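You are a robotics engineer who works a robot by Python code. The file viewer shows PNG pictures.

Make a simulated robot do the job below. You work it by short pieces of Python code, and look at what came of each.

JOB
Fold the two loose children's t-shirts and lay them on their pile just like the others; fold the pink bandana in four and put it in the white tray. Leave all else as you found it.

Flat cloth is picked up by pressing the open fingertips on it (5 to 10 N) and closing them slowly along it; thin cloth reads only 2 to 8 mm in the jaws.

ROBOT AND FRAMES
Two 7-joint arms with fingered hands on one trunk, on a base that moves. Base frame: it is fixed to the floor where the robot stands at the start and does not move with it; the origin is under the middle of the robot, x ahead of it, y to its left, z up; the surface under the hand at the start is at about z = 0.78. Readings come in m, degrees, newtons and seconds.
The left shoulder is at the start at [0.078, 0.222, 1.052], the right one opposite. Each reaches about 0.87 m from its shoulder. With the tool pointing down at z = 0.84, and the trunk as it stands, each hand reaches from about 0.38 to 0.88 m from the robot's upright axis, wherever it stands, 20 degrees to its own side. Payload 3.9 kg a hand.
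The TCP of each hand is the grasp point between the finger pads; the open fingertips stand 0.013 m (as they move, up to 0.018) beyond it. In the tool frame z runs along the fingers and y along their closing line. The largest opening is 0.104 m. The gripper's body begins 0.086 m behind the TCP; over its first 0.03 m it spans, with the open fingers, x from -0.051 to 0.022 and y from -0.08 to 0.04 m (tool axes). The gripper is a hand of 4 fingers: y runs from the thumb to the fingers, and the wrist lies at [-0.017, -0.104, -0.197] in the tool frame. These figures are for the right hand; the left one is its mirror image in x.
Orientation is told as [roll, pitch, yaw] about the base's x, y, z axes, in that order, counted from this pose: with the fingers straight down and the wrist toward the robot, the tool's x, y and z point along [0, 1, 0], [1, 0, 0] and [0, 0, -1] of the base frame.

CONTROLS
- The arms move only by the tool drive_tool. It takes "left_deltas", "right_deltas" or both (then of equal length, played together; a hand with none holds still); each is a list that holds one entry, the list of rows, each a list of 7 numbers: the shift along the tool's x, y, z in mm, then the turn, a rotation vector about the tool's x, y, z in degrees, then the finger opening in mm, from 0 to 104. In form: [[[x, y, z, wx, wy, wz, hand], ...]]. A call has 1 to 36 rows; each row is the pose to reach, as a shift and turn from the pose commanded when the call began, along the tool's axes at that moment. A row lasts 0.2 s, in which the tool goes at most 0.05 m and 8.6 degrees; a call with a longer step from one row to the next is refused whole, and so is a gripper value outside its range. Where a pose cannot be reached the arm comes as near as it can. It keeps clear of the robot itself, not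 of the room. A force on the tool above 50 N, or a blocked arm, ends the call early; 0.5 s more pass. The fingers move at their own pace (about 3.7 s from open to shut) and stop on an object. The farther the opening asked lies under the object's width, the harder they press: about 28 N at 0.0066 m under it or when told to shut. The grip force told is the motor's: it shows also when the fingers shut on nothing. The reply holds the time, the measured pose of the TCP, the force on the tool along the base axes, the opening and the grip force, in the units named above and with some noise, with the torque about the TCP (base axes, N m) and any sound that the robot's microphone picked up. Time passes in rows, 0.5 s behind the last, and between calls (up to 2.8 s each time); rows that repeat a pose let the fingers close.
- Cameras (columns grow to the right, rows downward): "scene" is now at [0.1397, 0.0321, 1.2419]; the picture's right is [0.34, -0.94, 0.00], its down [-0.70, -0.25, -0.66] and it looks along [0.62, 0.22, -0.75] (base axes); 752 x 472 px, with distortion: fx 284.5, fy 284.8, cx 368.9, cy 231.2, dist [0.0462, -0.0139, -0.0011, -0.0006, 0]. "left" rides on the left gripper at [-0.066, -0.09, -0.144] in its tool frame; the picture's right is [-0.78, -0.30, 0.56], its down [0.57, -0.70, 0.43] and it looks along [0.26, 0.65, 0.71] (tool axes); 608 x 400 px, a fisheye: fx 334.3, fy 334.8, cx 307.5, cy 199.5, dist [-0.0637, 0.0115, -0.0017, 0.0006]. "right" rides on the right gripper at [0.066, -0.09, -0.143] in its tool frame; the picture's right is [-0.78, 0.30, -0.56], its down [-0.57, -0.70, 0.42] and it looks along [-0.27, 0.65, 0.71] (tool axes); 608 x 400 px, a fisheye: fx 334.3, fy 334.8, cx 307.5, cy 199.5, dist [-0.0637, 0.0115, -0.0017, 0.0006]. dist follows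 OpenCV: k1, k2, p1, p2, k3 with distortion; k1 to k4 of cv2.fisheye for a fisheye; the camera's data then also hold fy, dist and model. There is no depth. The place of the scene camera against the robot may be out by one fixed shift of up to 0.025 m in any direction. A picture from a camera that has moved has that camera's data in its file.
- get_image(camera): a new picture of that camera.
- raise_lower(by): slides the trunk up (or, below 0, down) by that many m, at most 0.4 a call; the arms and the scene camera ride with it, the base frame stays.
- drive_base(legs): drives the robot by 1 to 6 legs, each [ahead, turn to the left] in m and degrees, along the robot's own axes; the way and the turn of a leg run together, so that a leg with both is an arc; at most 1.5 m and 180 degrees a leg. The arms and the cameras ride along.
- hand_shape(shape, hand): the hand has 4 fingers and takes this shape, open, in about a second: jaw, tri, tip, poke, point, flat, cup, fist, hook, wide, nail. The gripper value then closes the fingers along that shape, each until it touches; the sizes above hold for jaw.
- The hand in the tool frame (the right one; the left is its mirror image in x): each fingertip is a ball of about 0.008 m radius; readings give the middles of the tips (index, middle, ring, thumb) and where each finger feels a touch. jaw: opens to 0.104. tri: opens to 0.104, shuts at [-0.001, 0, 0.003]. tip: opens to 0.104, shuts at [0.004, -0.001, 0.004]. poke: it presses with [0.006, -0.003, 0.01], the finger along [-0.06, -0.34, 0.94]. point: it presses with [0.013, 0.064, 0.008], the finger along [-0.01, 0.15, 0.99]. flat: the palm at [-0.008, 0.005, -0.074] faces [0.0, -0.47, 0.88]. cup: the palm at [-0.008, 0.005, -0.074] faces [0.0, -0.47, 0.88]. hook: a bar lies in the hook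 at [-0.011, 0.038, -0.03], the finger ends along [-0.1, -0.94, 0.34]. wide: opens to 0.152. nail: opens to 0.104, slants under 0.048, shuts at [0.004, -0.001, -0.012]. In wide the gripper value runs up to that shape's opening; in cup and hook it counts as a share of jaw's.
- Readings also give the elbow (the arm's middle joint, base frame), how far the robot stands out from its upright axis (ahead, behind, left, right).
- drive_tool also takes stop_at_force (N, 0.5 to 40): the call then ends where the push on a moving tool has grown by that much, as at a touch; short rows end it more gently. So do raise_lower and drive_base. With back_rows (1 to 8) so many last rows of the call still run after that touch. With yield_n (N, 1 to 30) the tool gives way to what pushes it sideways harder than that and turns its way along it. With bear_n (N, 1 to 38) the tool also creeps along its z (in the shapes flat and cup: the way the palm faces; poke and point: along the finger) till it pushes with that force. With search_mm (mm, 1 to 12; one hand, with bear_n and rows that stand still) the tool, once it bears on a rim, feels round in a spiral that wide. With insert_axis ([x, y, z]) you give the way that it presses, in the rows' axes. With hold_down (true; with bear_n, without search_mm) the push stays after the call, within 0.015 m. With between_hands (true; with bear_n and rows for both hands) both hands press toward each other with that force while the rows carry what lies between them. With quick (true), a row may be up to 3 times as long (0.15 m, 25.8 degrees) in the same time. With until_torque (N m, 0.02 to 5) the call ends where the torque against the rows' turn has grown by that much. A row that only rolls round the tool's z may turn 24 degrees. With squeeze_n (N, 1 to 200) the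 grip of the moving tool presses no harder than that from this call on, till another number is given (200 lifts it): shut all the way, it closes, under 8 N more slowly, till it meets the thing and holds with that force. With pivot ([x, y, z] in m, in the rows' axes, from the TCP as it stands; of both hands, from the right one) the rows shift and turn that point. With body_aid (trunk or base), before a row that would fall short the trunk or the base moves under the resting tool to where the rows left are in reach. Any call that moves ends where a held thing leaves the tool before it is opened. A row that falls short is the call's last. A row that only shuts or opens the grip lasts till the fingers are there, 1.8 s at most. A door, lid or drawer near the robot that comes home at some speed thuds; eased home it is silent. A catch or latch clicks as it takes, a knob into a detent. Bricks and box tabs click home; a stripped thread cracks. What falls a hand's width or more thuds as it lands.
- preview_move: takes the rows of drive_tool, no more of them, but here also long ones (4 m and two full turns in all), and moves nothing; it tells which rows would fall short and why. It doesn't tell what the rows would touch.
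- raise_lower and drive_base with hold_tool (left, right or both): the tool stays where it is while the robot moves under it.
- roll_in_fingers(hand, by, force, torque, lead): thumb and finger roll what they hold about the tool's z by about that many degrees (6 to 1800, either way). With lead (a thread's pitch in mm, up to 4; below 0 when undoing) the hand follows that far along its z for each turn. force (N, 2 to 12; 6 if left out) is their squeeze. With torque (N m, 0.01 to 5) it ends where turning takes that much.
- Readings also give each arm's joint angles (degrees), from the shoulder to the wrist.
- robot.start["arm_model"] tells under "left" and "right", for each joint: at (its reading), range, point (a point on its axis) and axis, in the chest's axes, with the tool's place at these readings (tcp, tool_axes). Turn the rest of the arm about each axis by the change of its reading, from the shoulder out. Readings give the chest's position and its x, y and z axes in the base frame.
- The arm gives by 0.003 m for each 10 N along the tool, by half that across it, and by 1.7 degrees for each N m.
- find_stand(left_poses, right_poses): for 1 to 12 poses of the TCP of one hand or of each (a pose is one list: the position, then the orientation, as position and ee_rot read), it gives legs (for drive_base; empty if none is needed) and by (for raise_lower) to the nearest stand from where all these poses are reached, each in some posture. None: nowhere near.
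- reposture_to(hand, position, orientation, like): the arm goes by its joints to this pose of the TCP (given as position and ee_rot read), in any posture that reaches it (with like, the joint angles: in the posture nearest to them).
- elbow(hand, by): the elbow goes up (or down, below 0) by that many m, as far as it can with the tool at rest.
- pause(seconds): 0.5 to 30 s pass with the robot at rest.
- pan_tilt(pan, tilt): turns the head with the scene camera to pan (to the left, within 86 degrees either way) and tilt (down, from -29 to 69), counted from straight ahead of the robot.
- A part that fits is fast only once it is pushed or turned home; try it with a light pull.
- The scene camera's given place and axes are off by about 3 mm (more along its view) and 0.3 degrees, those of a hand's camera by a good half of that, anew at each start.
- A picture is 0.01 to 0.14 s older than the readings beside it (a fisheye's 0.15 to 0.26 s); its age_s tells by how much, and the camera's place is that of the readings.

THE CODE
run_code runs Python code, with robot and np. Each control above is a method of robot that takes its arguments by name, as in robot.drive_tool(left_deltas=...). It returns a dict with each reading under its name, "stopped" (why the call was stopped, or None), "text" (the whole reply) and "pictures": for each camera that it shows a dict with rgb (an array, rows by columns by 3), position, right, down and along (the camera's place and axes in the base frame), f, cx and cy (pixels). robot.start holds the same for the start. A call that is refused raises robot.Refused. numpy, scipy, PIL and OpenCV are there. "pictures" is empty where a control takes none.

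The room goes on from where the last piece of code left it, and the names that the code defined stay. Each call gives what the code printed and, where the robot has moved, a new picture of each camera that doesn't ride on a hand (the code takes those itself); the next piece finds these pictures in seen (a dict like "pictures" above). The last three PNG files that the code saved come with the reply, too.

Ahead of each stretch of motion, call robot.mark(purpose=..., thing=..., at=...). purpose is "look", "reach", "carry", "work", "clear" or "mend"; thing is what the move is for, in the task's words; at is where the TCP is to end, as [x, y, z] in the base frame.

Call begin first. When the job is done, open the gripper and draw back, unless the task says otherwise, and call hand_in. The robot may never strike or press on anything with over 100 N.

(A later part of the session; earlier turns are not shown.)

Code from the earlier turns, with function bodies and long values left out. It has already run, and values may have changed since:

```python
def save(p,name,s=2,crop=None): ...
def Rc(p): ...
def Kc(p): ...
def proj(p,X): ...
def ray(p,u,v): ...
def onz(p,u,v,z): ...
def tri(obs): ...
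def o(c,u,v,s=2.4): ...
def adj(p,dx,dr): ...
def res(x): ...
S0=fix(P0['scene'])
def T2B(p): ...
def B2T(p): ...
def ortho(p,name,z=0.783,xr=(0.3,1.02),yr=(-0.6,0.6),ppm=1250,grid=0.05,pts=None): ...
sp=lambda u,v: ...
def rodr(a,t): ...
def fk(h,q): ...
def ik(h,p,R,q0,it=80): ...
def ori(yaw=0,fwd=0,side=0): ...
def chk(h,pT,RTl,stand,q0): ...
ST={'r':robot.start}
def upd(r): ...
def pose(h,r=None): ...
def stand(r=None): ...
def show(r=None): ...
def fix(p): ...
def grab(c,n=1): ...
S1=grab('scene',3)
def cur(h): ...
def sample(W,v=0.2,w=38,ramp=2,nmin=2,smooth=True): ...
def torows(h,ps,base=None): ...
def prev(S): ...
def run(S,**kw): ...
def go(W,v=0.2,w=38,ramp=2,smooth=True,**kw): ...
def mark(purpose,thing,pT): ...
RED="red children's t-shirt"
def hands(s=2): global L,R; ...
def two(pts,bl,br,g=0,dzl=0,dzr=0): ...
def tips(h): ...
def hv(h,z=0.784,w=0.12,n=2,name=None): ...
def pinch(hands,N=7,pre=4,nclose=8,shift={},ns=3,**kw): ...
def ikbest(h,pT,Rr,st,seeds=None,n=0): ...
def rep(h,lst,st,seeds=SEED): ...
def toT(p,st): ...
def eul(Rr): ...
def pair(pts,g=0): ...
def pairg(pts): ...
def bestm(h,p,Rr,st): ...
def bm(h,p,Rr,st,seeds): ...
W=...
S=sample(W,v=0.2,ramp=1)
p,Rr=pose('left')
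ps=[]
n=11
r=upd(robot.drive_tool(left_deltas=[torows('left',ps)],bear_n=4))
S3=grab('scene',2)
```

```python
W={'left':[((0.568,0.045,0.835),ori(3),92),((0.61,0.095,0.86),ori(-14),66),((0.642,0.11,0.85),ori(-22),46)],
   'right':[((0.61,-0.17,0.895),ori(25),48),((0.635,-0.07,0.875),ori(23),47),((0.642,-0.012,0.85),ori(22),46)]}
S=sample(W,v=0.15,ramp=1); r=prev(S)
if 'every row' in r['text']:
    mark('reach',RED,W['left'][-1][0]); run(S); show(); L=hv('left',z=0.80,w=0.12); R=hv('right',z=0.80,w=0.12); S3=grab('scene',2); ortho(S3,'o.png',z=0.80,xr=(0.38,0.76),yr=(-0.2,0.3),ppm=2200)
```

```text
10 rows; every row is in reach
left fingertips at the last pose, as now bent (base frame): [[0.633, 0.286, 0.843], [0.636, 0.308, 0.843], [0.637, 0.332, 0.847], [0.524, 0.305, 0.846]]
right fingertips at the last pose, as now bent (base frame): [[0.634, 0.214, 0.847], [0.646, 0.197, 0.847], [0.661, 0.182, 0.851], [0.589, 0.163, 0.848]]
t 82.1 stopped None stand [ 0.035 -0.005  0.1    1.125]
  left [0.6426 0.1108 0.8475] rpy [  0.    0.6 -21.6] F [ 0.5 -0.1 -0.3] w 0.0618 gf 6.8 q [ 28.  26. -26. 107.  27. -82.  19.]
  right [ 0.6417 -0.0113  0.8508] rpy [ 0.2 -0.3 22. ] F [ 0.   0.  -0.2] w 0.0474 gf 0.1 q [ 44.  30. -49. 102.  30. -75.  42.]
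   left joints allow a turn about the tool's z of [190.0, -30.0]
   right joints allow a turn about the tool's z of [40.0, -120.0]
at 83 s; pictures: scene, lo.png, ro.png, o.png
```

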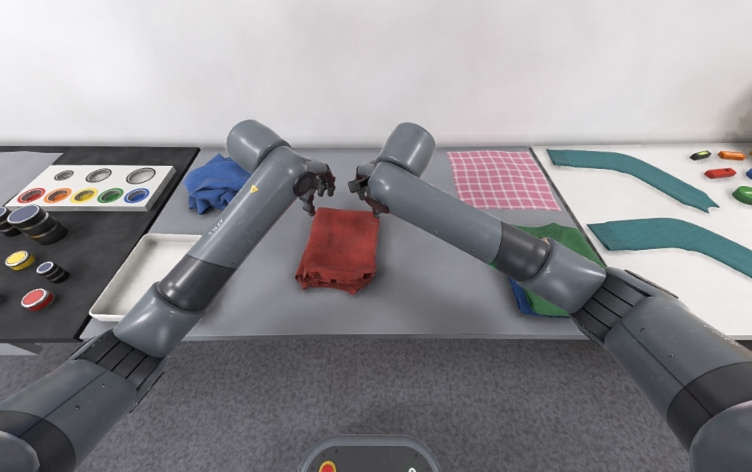

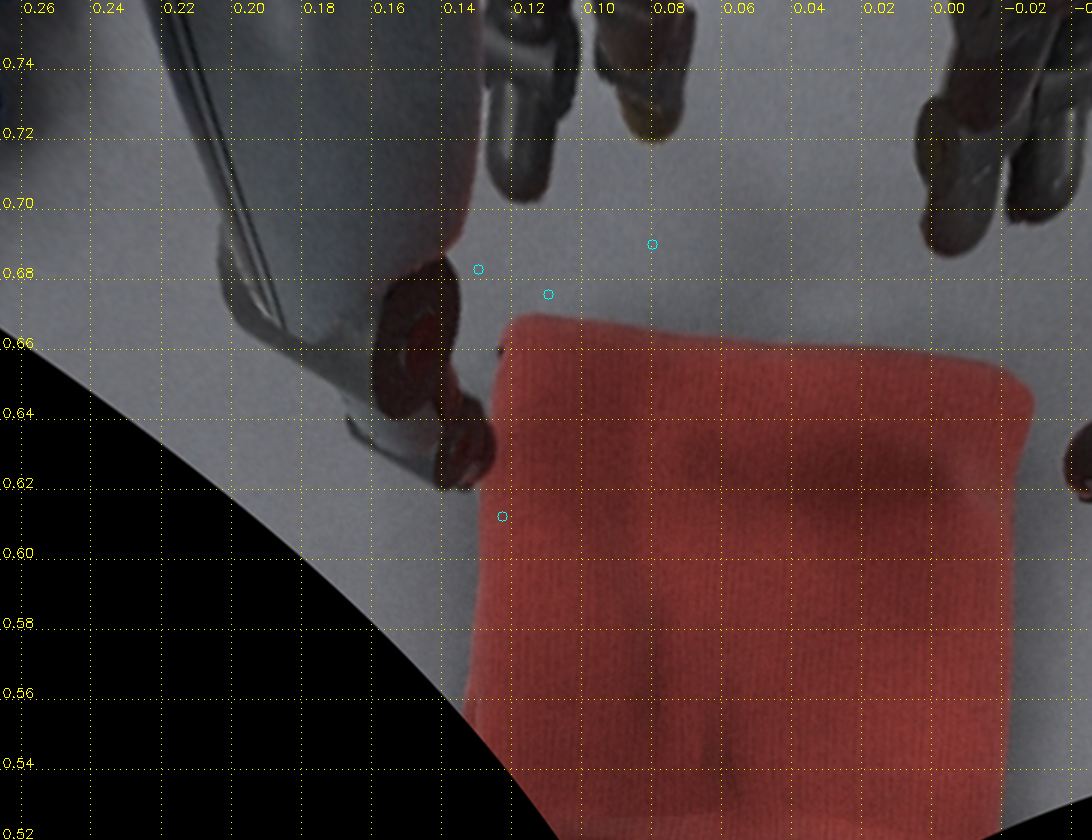

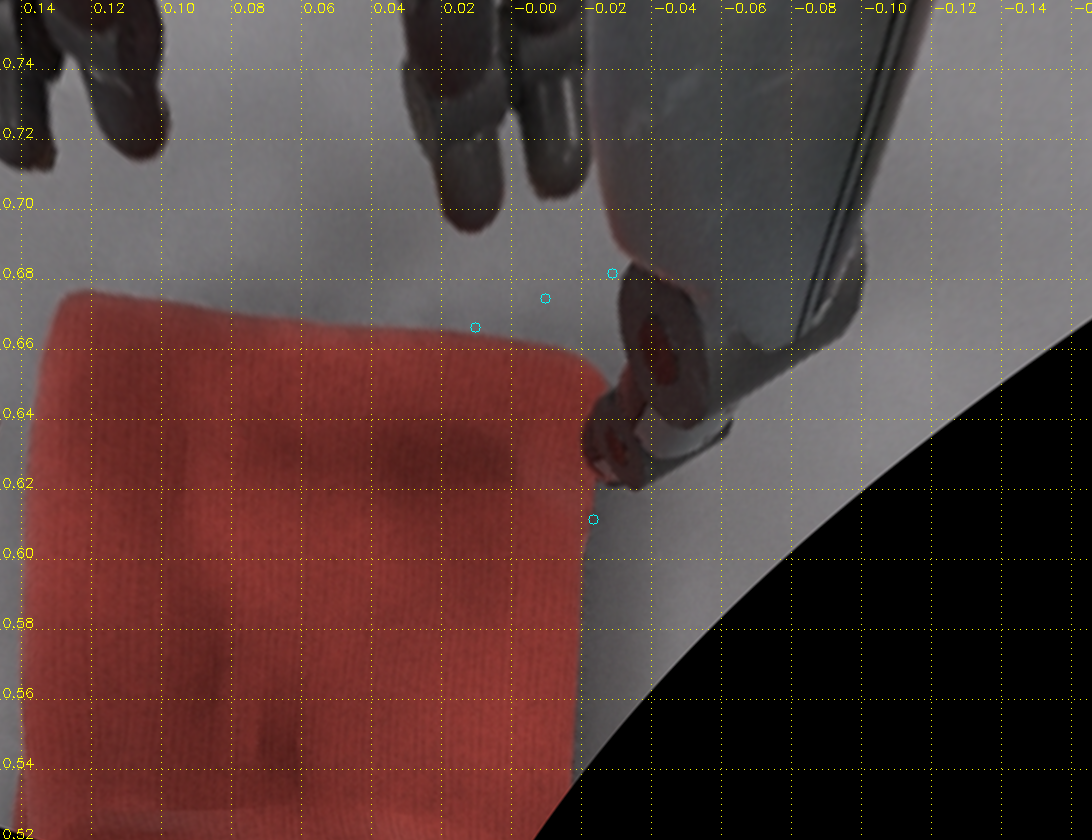

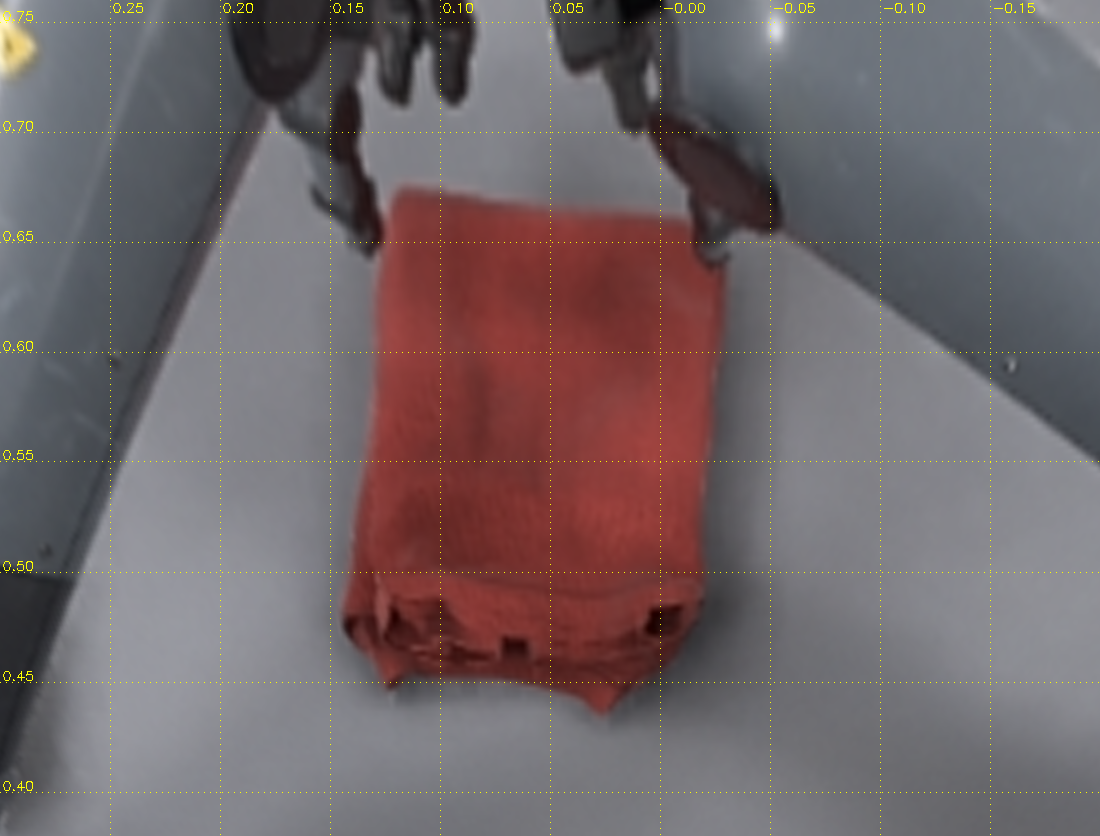

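```python
def oriT(yaw,lean,fwd=0):
    "lean>0: fingers point to +b"
    return ori(yaw,fwd,lean)
W={'left':[((0.655,0.102,0.828),ori(-21,0,-10),36)],'right':[((0.647,0.0,0.83),ori(15,0,10),36)]}
S=sample(W,v=0.06,ramp=1); r=prev(S)
if 'every row' in r['text']:
    mark('reach',RED,(0.655,0.099,0.80)); run(S); show(); L=hv('left',z=0.80,w=0.08); R=hv('right',z=0.80,w=0.08); print(ST['r']['left_fingertips'])
```

```text
3 rows; every row is in reach
left fingertips at the last pose, as now bent (base frame): [[0.629, 0.284, 0.828], [0.623, 0.305, 0.824], [0.625, 0.327, 0.825], [0.56, 0.298, 0.823]]
right fingertips at the last pose, as now bent (base frame): [[0.637, 0.223, 0.829], [0.648, 0.206, 0.825], [0.66, 0.188, 0.826], [0.589, 0.181, 0.825]]
t 84.0 stopped None stand [ 0.035 -0.006  0.1    1.125]
  left [0.655  0.1018 0.8277] rpy [ -9.3  -3.4 -21. ] F [ 0.2  0.3 -0.5] w 0.0358 gf 0.1 q [ 25.  24. -22. 103.  32. -73.  18.]
  right [ 0.6474 -0.0006  0.8293] rpy [ 9.6 -2.4 14.8] F [-0.1 -0.4 -0.2] w 0.0362 gf 0.2 q [ 39.  28. -47. 100.  26. -69.  49.]
   left joints allow a turn about the tool's z of [130.0, -40.0]
   right joints allow a turn about the tool's z of [60.0, -120.0]
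[[-0.0093, 0.0265, 0.0035], [0.0113, 0.025, 0.0045], [0.0321, 0.0235, 0.0], [0.0008, -0.0255, 0.0029]]
at 85 s; pictures: scene, lo.png, ro.png
```

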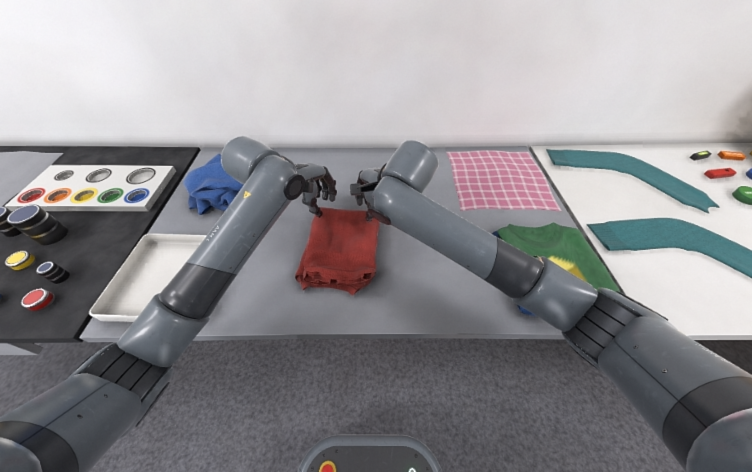

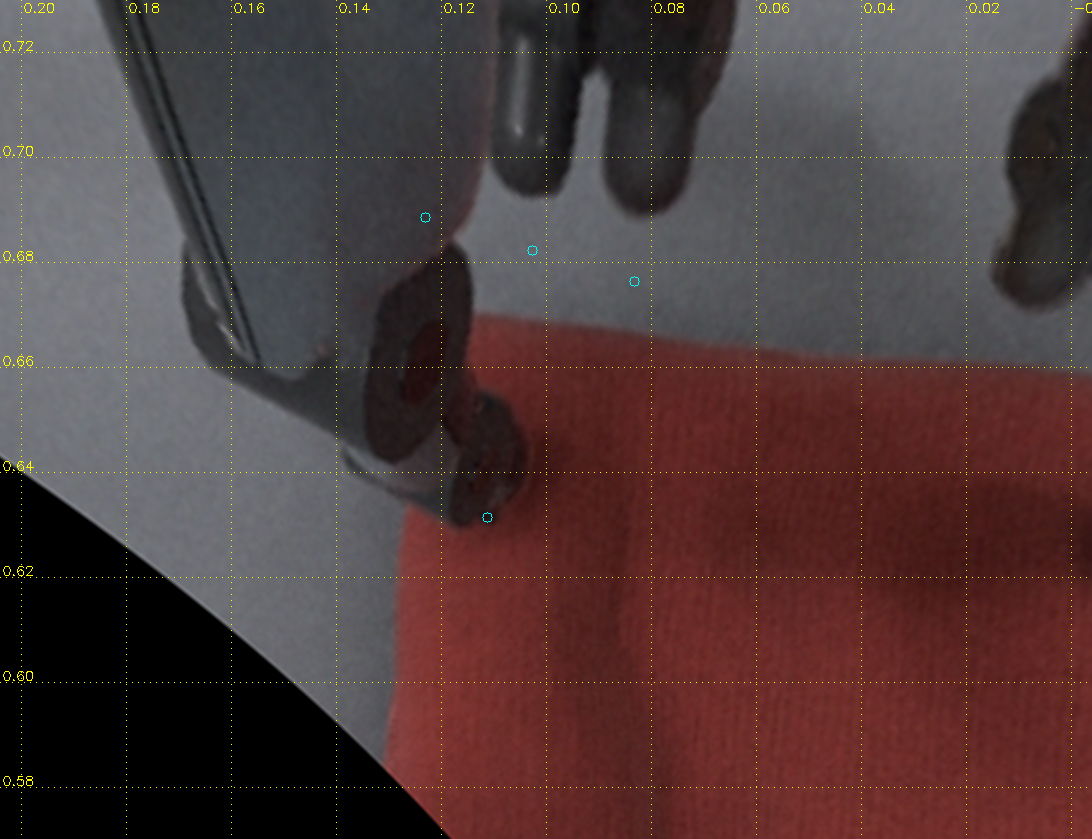

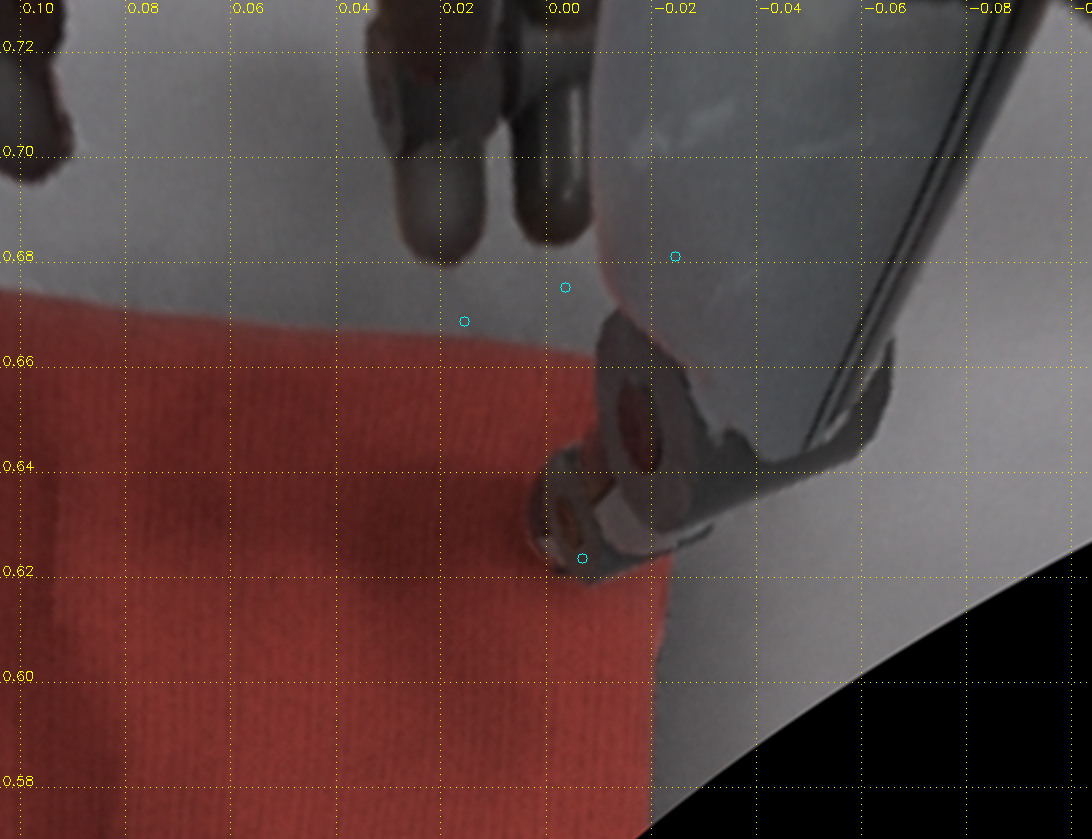

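```python
r=pinch(['left','right'],shift={'left':(0.001,0.002,-0.02),'right':(0.005,-0.001,-0.018)},pre=5,nclose=9); show(); hands(); print(r['left_fingertips'],r['right_fingertips'])
```

```text
t 93.8 stopped None stand [ 0.032 -0.005  0.1    1.125]
  left [0.655  0.1009 0.7951] rpy [ -9.2  -4.  -21. ] F [-0.7  0.8  7.1] w 0.0054 gf 28.5 q [ 23.  23. -24. 100.  30. -68.  16.]
  right [0.6519 0.0023 0.7993] rpy [ 9.7 -2.8 14.9] F [-0.2  0.7  8.1] w 0.0058 gf 27.6 q [ 38.  26. -48.  96.  24. -64.  49.]
   left_mean force [0.54, 0.29, 5.87]
   right_mean force [-0.1, 0.13, 6.07]
   left joints allow a turn about the tool's z of [120.0, -40.0]
   right joints allow a turn about the tool's z of [50.0, -110.0]
[[-0.0081, 0.0128, 0.0041], [0.0109, 0.0105, 0.0025], [0.0303, 0.0062, 0.0001], [-0.0009, -0.0014, 0.0009]] [[0.0076, 0.0113, 0.0045], [-0.0107, 0.0109, 0.0036], [-0.0299, 0.0061, 0.0008], [0.0014, -0.0073, 0.0013]]
at 94 s; pictures: scene, l.png, r.png
```

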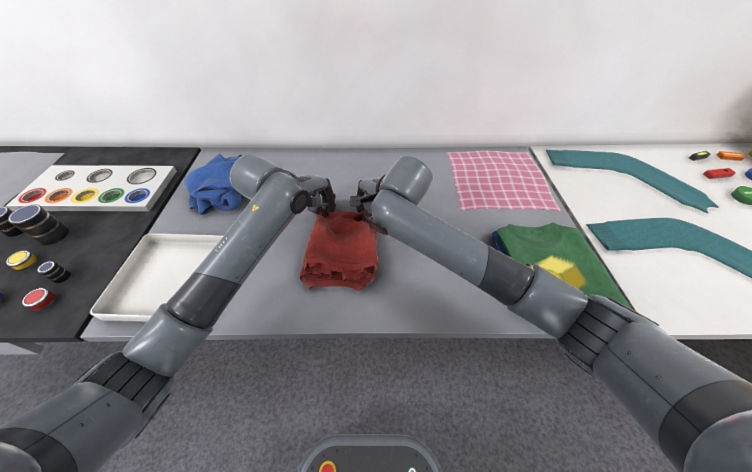

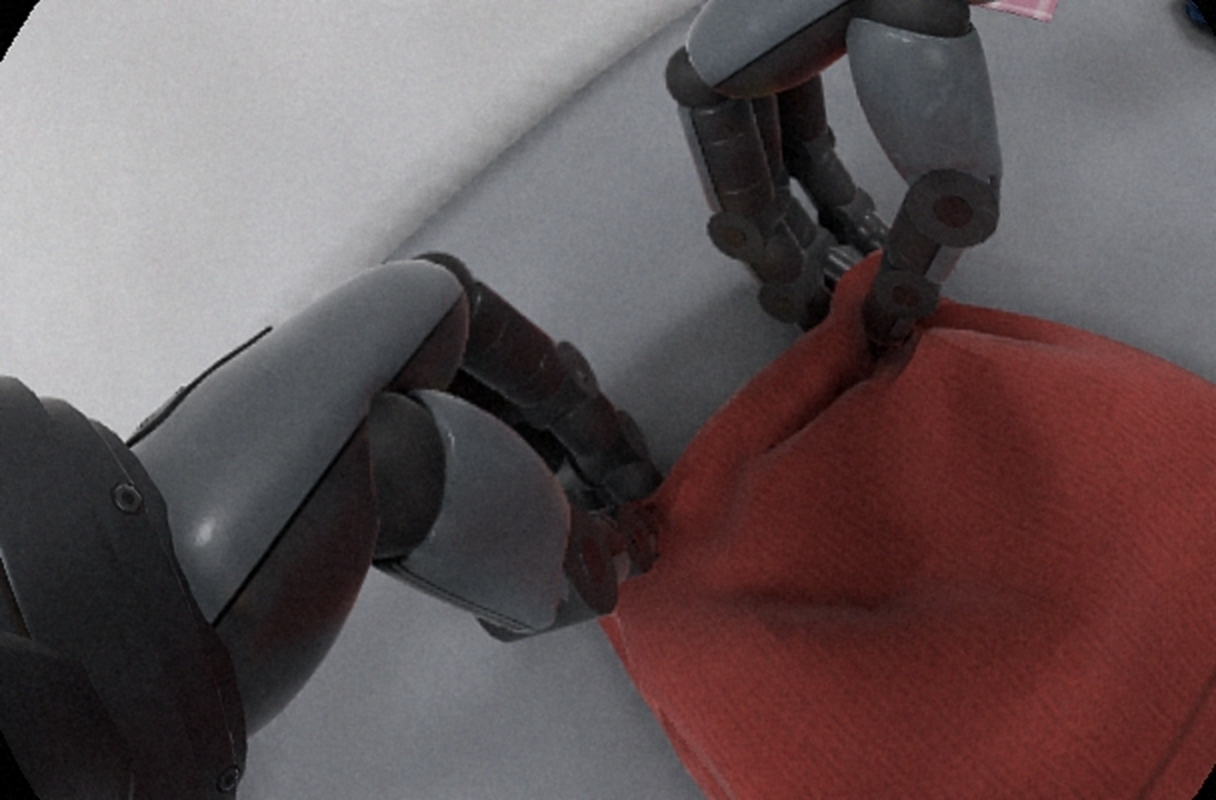

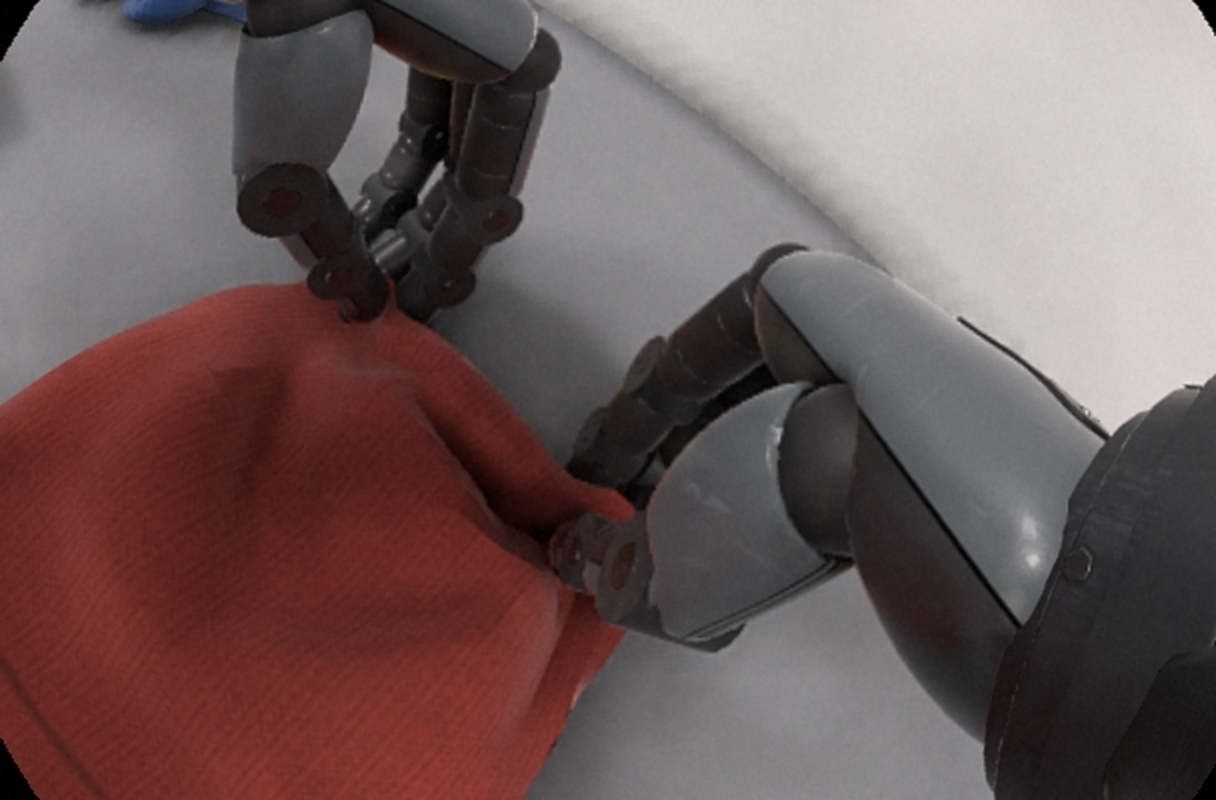

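```python
def carry(pts,g=0,sp=0.114,skew=0):
    return {'left':[((a+skew,b+sp/2,z-0.002),ori(-19,f,-10),g) for a,b,z,f in pts],'right':[((a-skew,b-sp/2,z+0.002),ori(18,f,10),g) for a,b,z,f in pts]}
full=[(0.645,0.051,0.84,0),(0.60,0.045,0.93,0),(0.57,0.0,1.03,0),(0.60,-0.2,1.065,0),(0.625,-0.382,1.06,0),(0.60,-0.382,1.01,0),(0.50,-0.382,0.90,0),(0.41,-0.382,0.838,0)]
r=prev(sample(carry(full)))
W=carry(full[:3]); S=sample(W,v=[0.06,0.12,0.13],ramp=1)
mark('carry',RED,(0.41,-0.325,0.838)); run(S); show(); S3=grab('scene',2); save(S3,'s.png',4,(220,100,520,340)); hands()
```

```text
28 rows; every row is in reach
left fingertips at the last pose, as now bent (base frame): [[0.501, -0.193, 0.831], [0.5, -0.174, 0.829], [0.496, -0.154, 0.828], [0.488, -0.185, 0.833]]
right fingertips at the last pose, as now bent (base frame): [[0.528, -0.28, 0.836], [0.539, -0.295, 0.833], [0.547, -0.313, 0.832], [0.518, -0.296, 0.837]]
t 100.4 stopped None stand [ 0.035 -0.005  0.1    1.124]
  left [0.5717 0.0564 1.0231] rpy [ -9.5  -3.  -18.7] F [ 0.  -3.2 -0.7] w 0.0038 gf 28.2 q [  39.   24.  -19.  126.   37. -104.   38.]
  right [ 0.5716 -0.0559  1.0273] rpy [ 9.3 -2.8 17.7] F [-0.4  3.  -0.3] w 0.0054 gf 28.3 q [ 45.  38. -27. 127.  47. -96.  49.]
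   left joints allow a turn about the tool's z of [210.0, -120.0]
   right joints allow a turn about the tool's z of [150.0, -220.0]
at 101 s; pictures: scene, s.png, l.png, r.png
```

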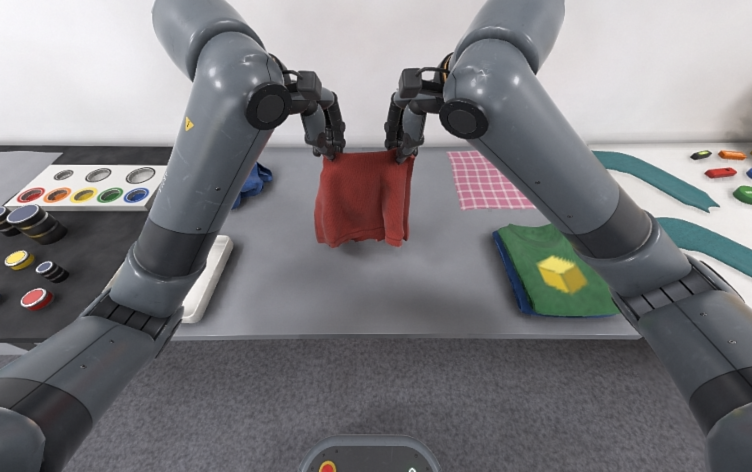

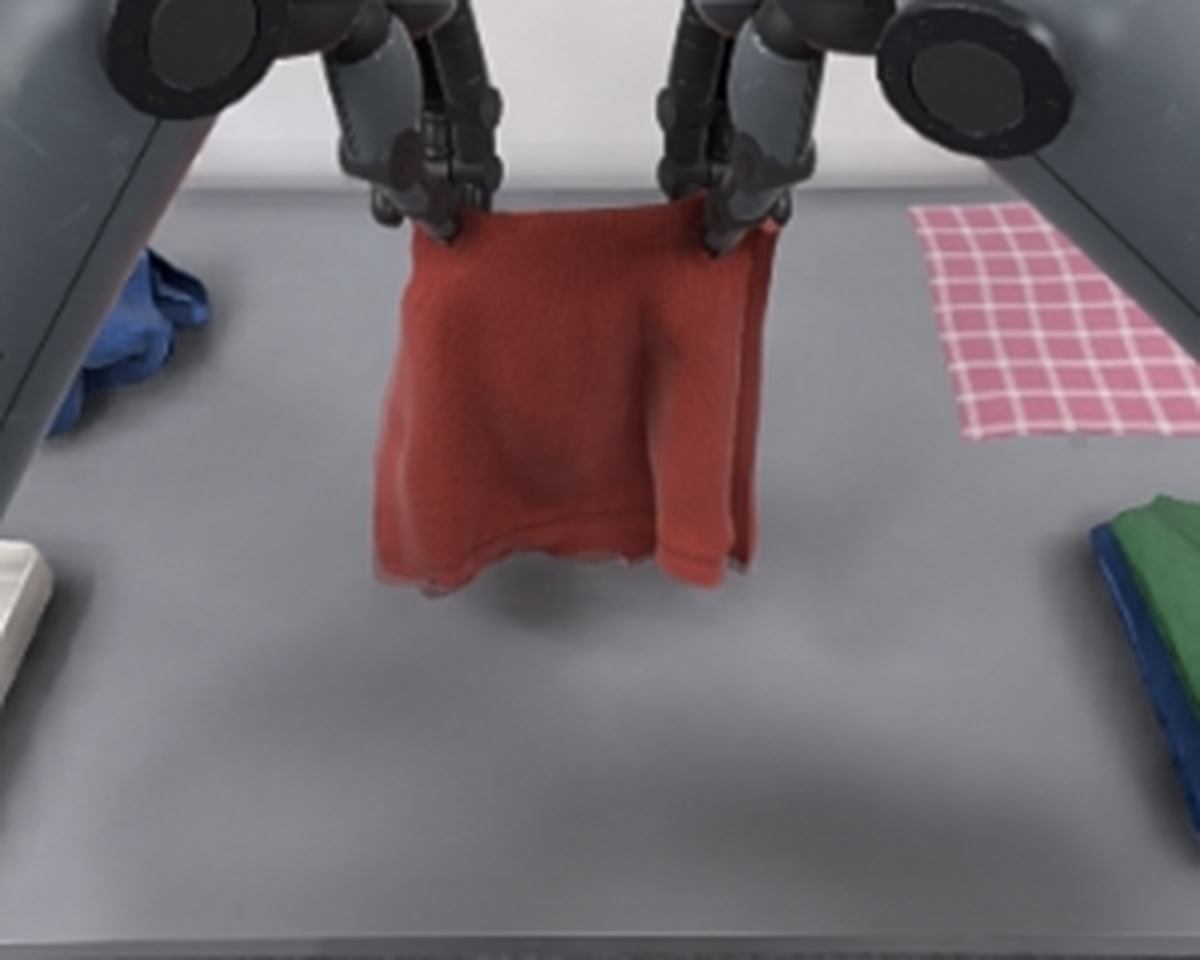

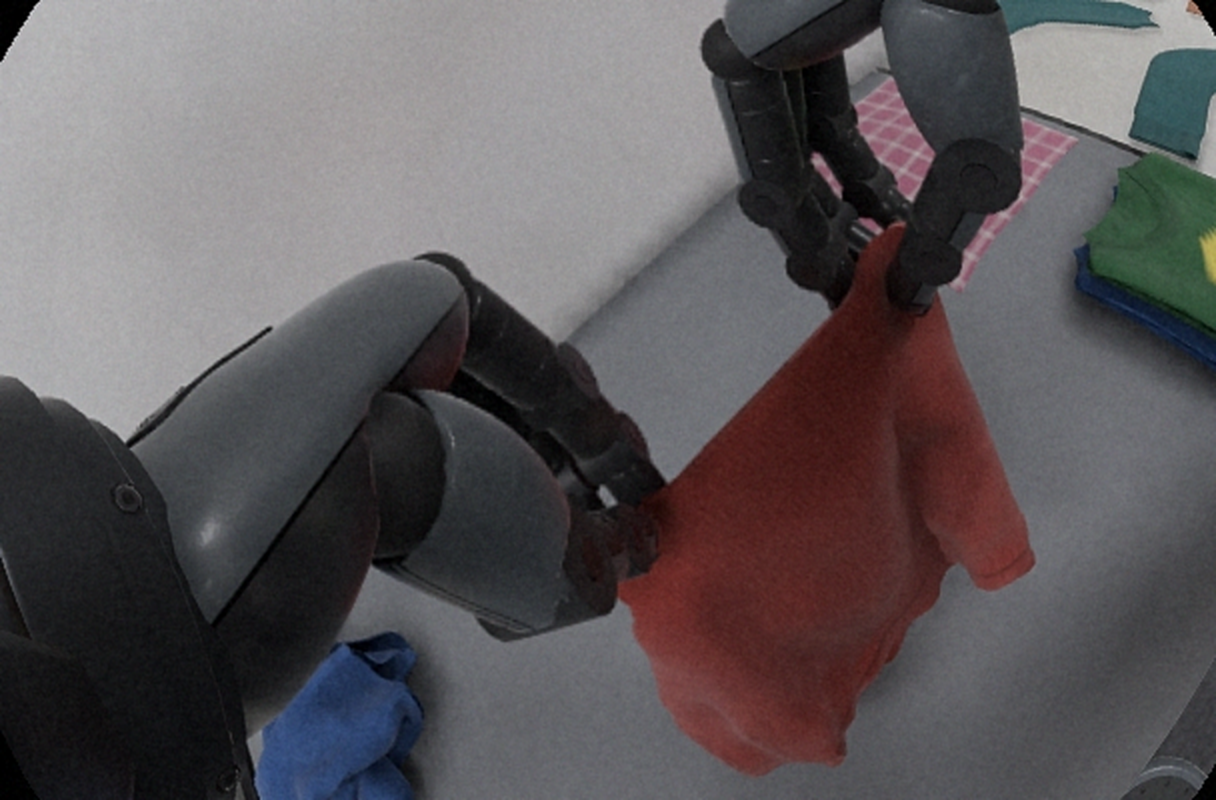

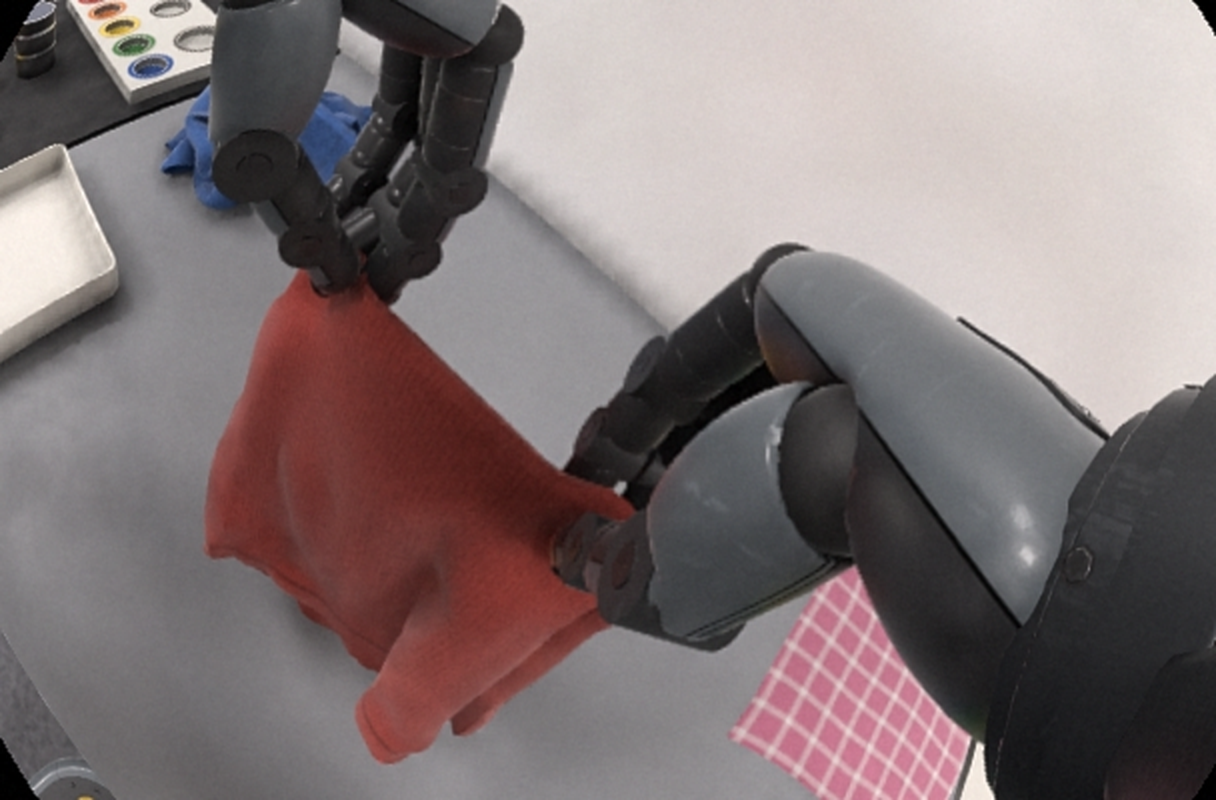

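```python
def px(p,u,v,s,off=(0,0)): return (p,off[0]+(u+.5)/s-.5,off[1]+(v+.5)/s-.5)
for n,obs in dict(hemR=[px(S3,712,583,4,(220,100)),px(L,1022,573,2),px(R,388,760,2)],hemL=[px(S3,380,578,4,(220,100)),px(L,750,770,2),px(R,212,552,2)],shR=[px(S3,742,570,4,(220,100)),px(R,462,732,2)]).items():
    X,e=tri(obs); print(n,B2T(X),e)
# pile height once more, from the collar tips
print(B2T(tri([px(S3,1158,495,4,(220,100)),px(L,1084,232,2)])[0]))
ortho(S1,'o2.png',z=0.812,xr=(0.33,0.7),yr=(-0.55,-0.2),ppm=2500)
Sg=grab('scene',4); ortho(Sg,'o3.png',z=0.812,xr=(0.33,0.7),yr=(-0.55,-0.2),ppm=2500)
ortho(S0,'o4.png',z=0.812,xr=(0.33,0.7),yr=(-0.55,-0.2),ppm=2500)
```

```text
hemR [ 0.5066 -0.0602  0.8593] [0.0027, 0.0046, 0.002]
hemL [0.5324 0.0973 0.8253] [0.0105, 0.0124, 0.0214]
shR [ 0.5564 -0.0847  0.8084] [0.0008, 0.0008]
[ 0.6063 -0.3238  0.8133]
at 102 s; pictures: o2.png, o3.png, o4.png
```

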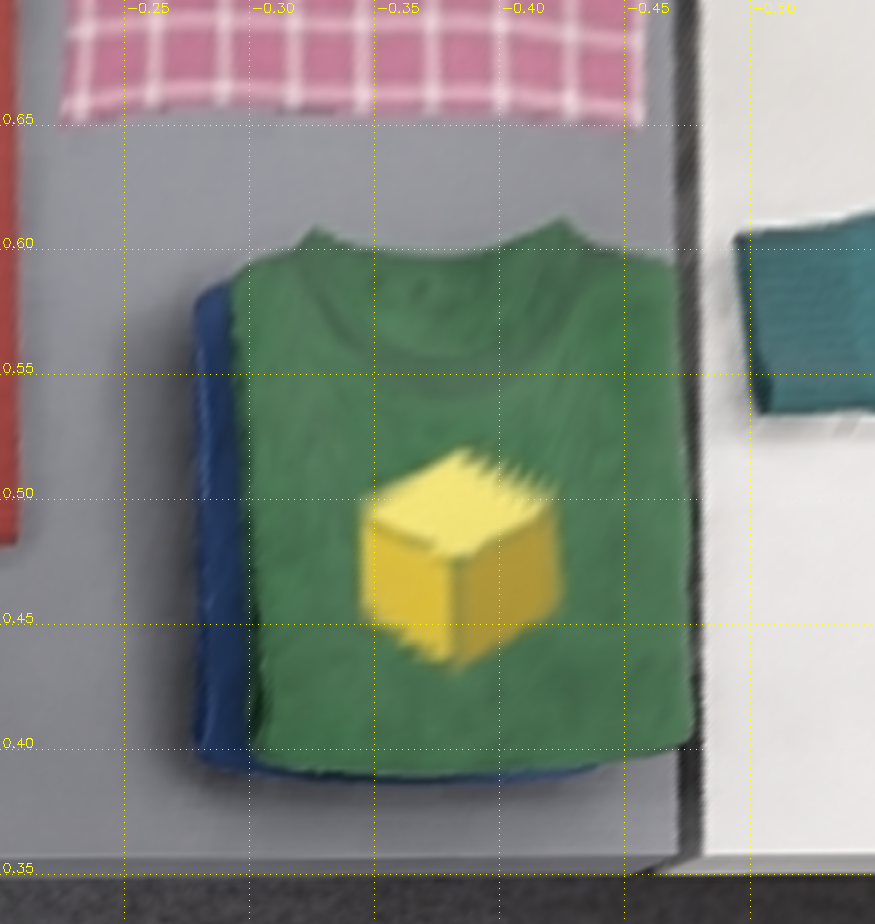

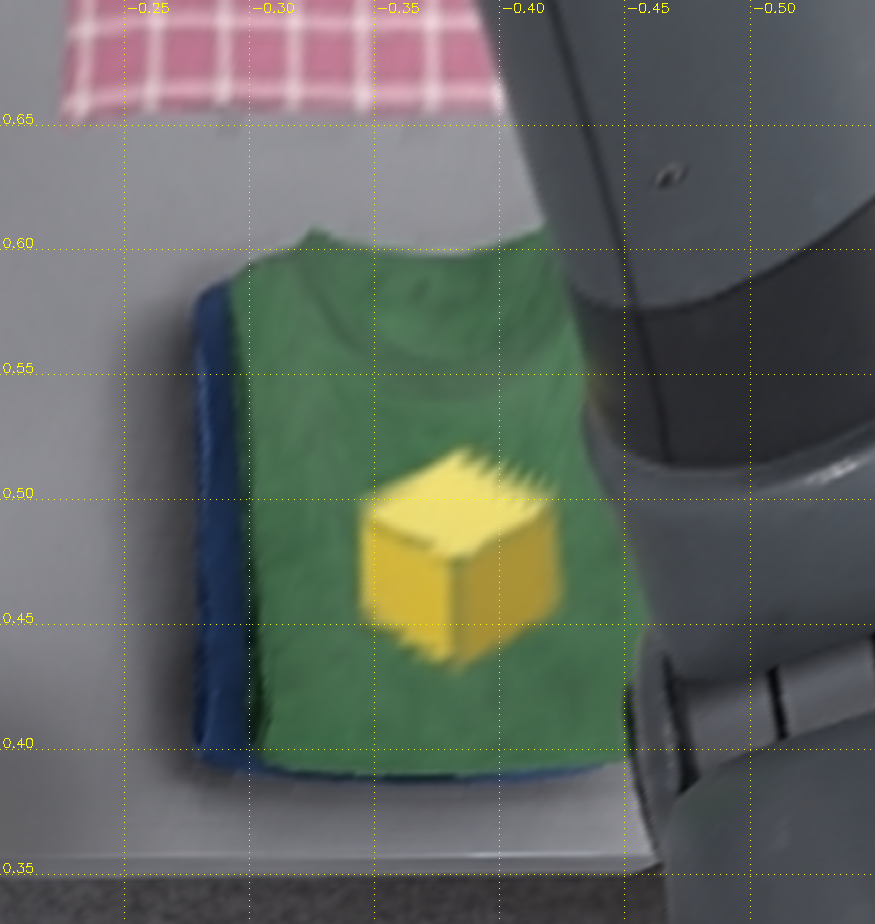

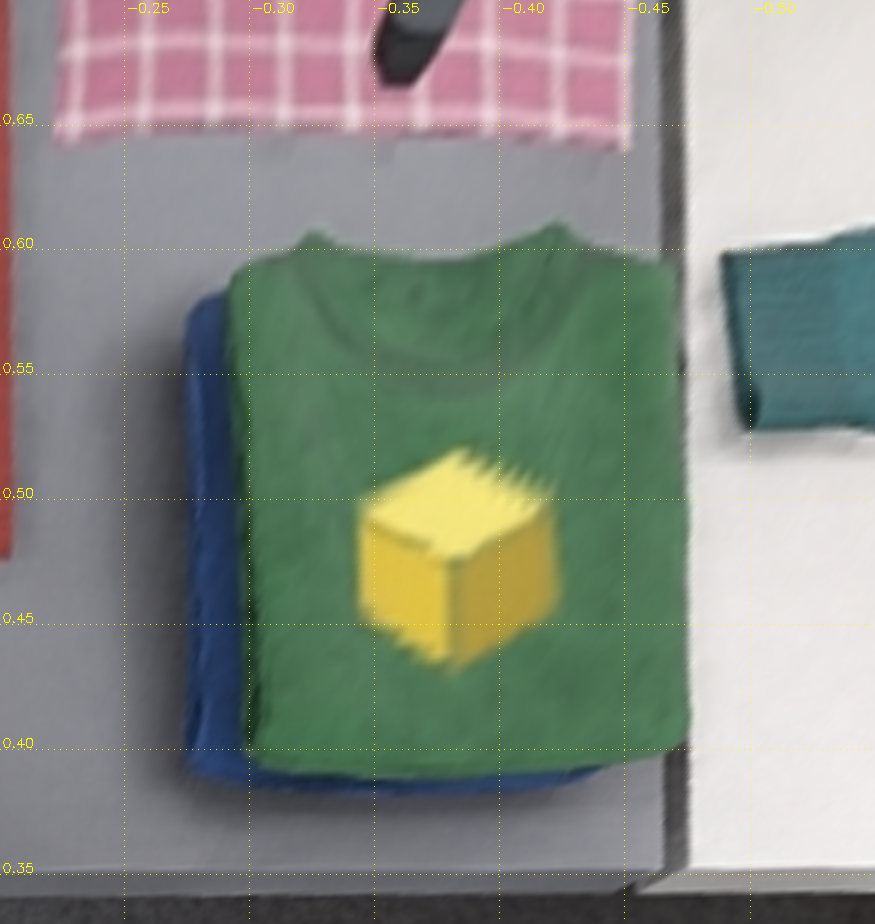

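```python
W=carry([(0.585,-0.10,1.058,0),(0.615,-0.28,1.066,0),(0.63,-0.38,1.058,0)],sp=0.110); S=sample(W,v=0.14,ramp=3); r=prev(S)
if 'every row' in r['text']:
    run(S); show(); S3=grab('scene',2); save(S3,'s.png',4,(420,80,720,340)); hands()
```

```text
17 rows; every row is in reach
left fingertips at the last pose, as now bent (base frame): [[0.71, -0.125, 1.055], [0.708, -0.106, 1.053], [0.705, -0.087, 1.052], [0.697, -0.117, 1.057]]
right fingertips at the last pose, as now bent (base frame): [[0.737, -0.209, 1.058], [0.748, -0.224, 1.055], [0.754, -0.244, 1.054], [0.726, -0.226, 1.059]]
t 106.3 stopped None stand [ 0.035 -0.006  0.1    1.126]
  left [ 0.6301 -0.3246  1.0563] rpy [ -9.5  -3.  -19. ] F [ 0.7 -1.9 -0.6] w 0.0038 gf 28.0 q [100.  -6. -62.  51.  57. -69.  63.]
  right [ 0.6296 -0.4351  1.0592] rpy [ 9.6 -3.1 17.7] F [-0.4  1.7 -0.5] w 0.0054 gf 27.9 q [ 34.  57.  12.  92.  73. -95.  -2.]
   left joints allow a turn about the tool's z of [50.0, 0.0]
   right joints allow a turn about the tool's z of [40.0, -60.0]
at 107 s; pictures: scene, s.png, l.png, r.png
```

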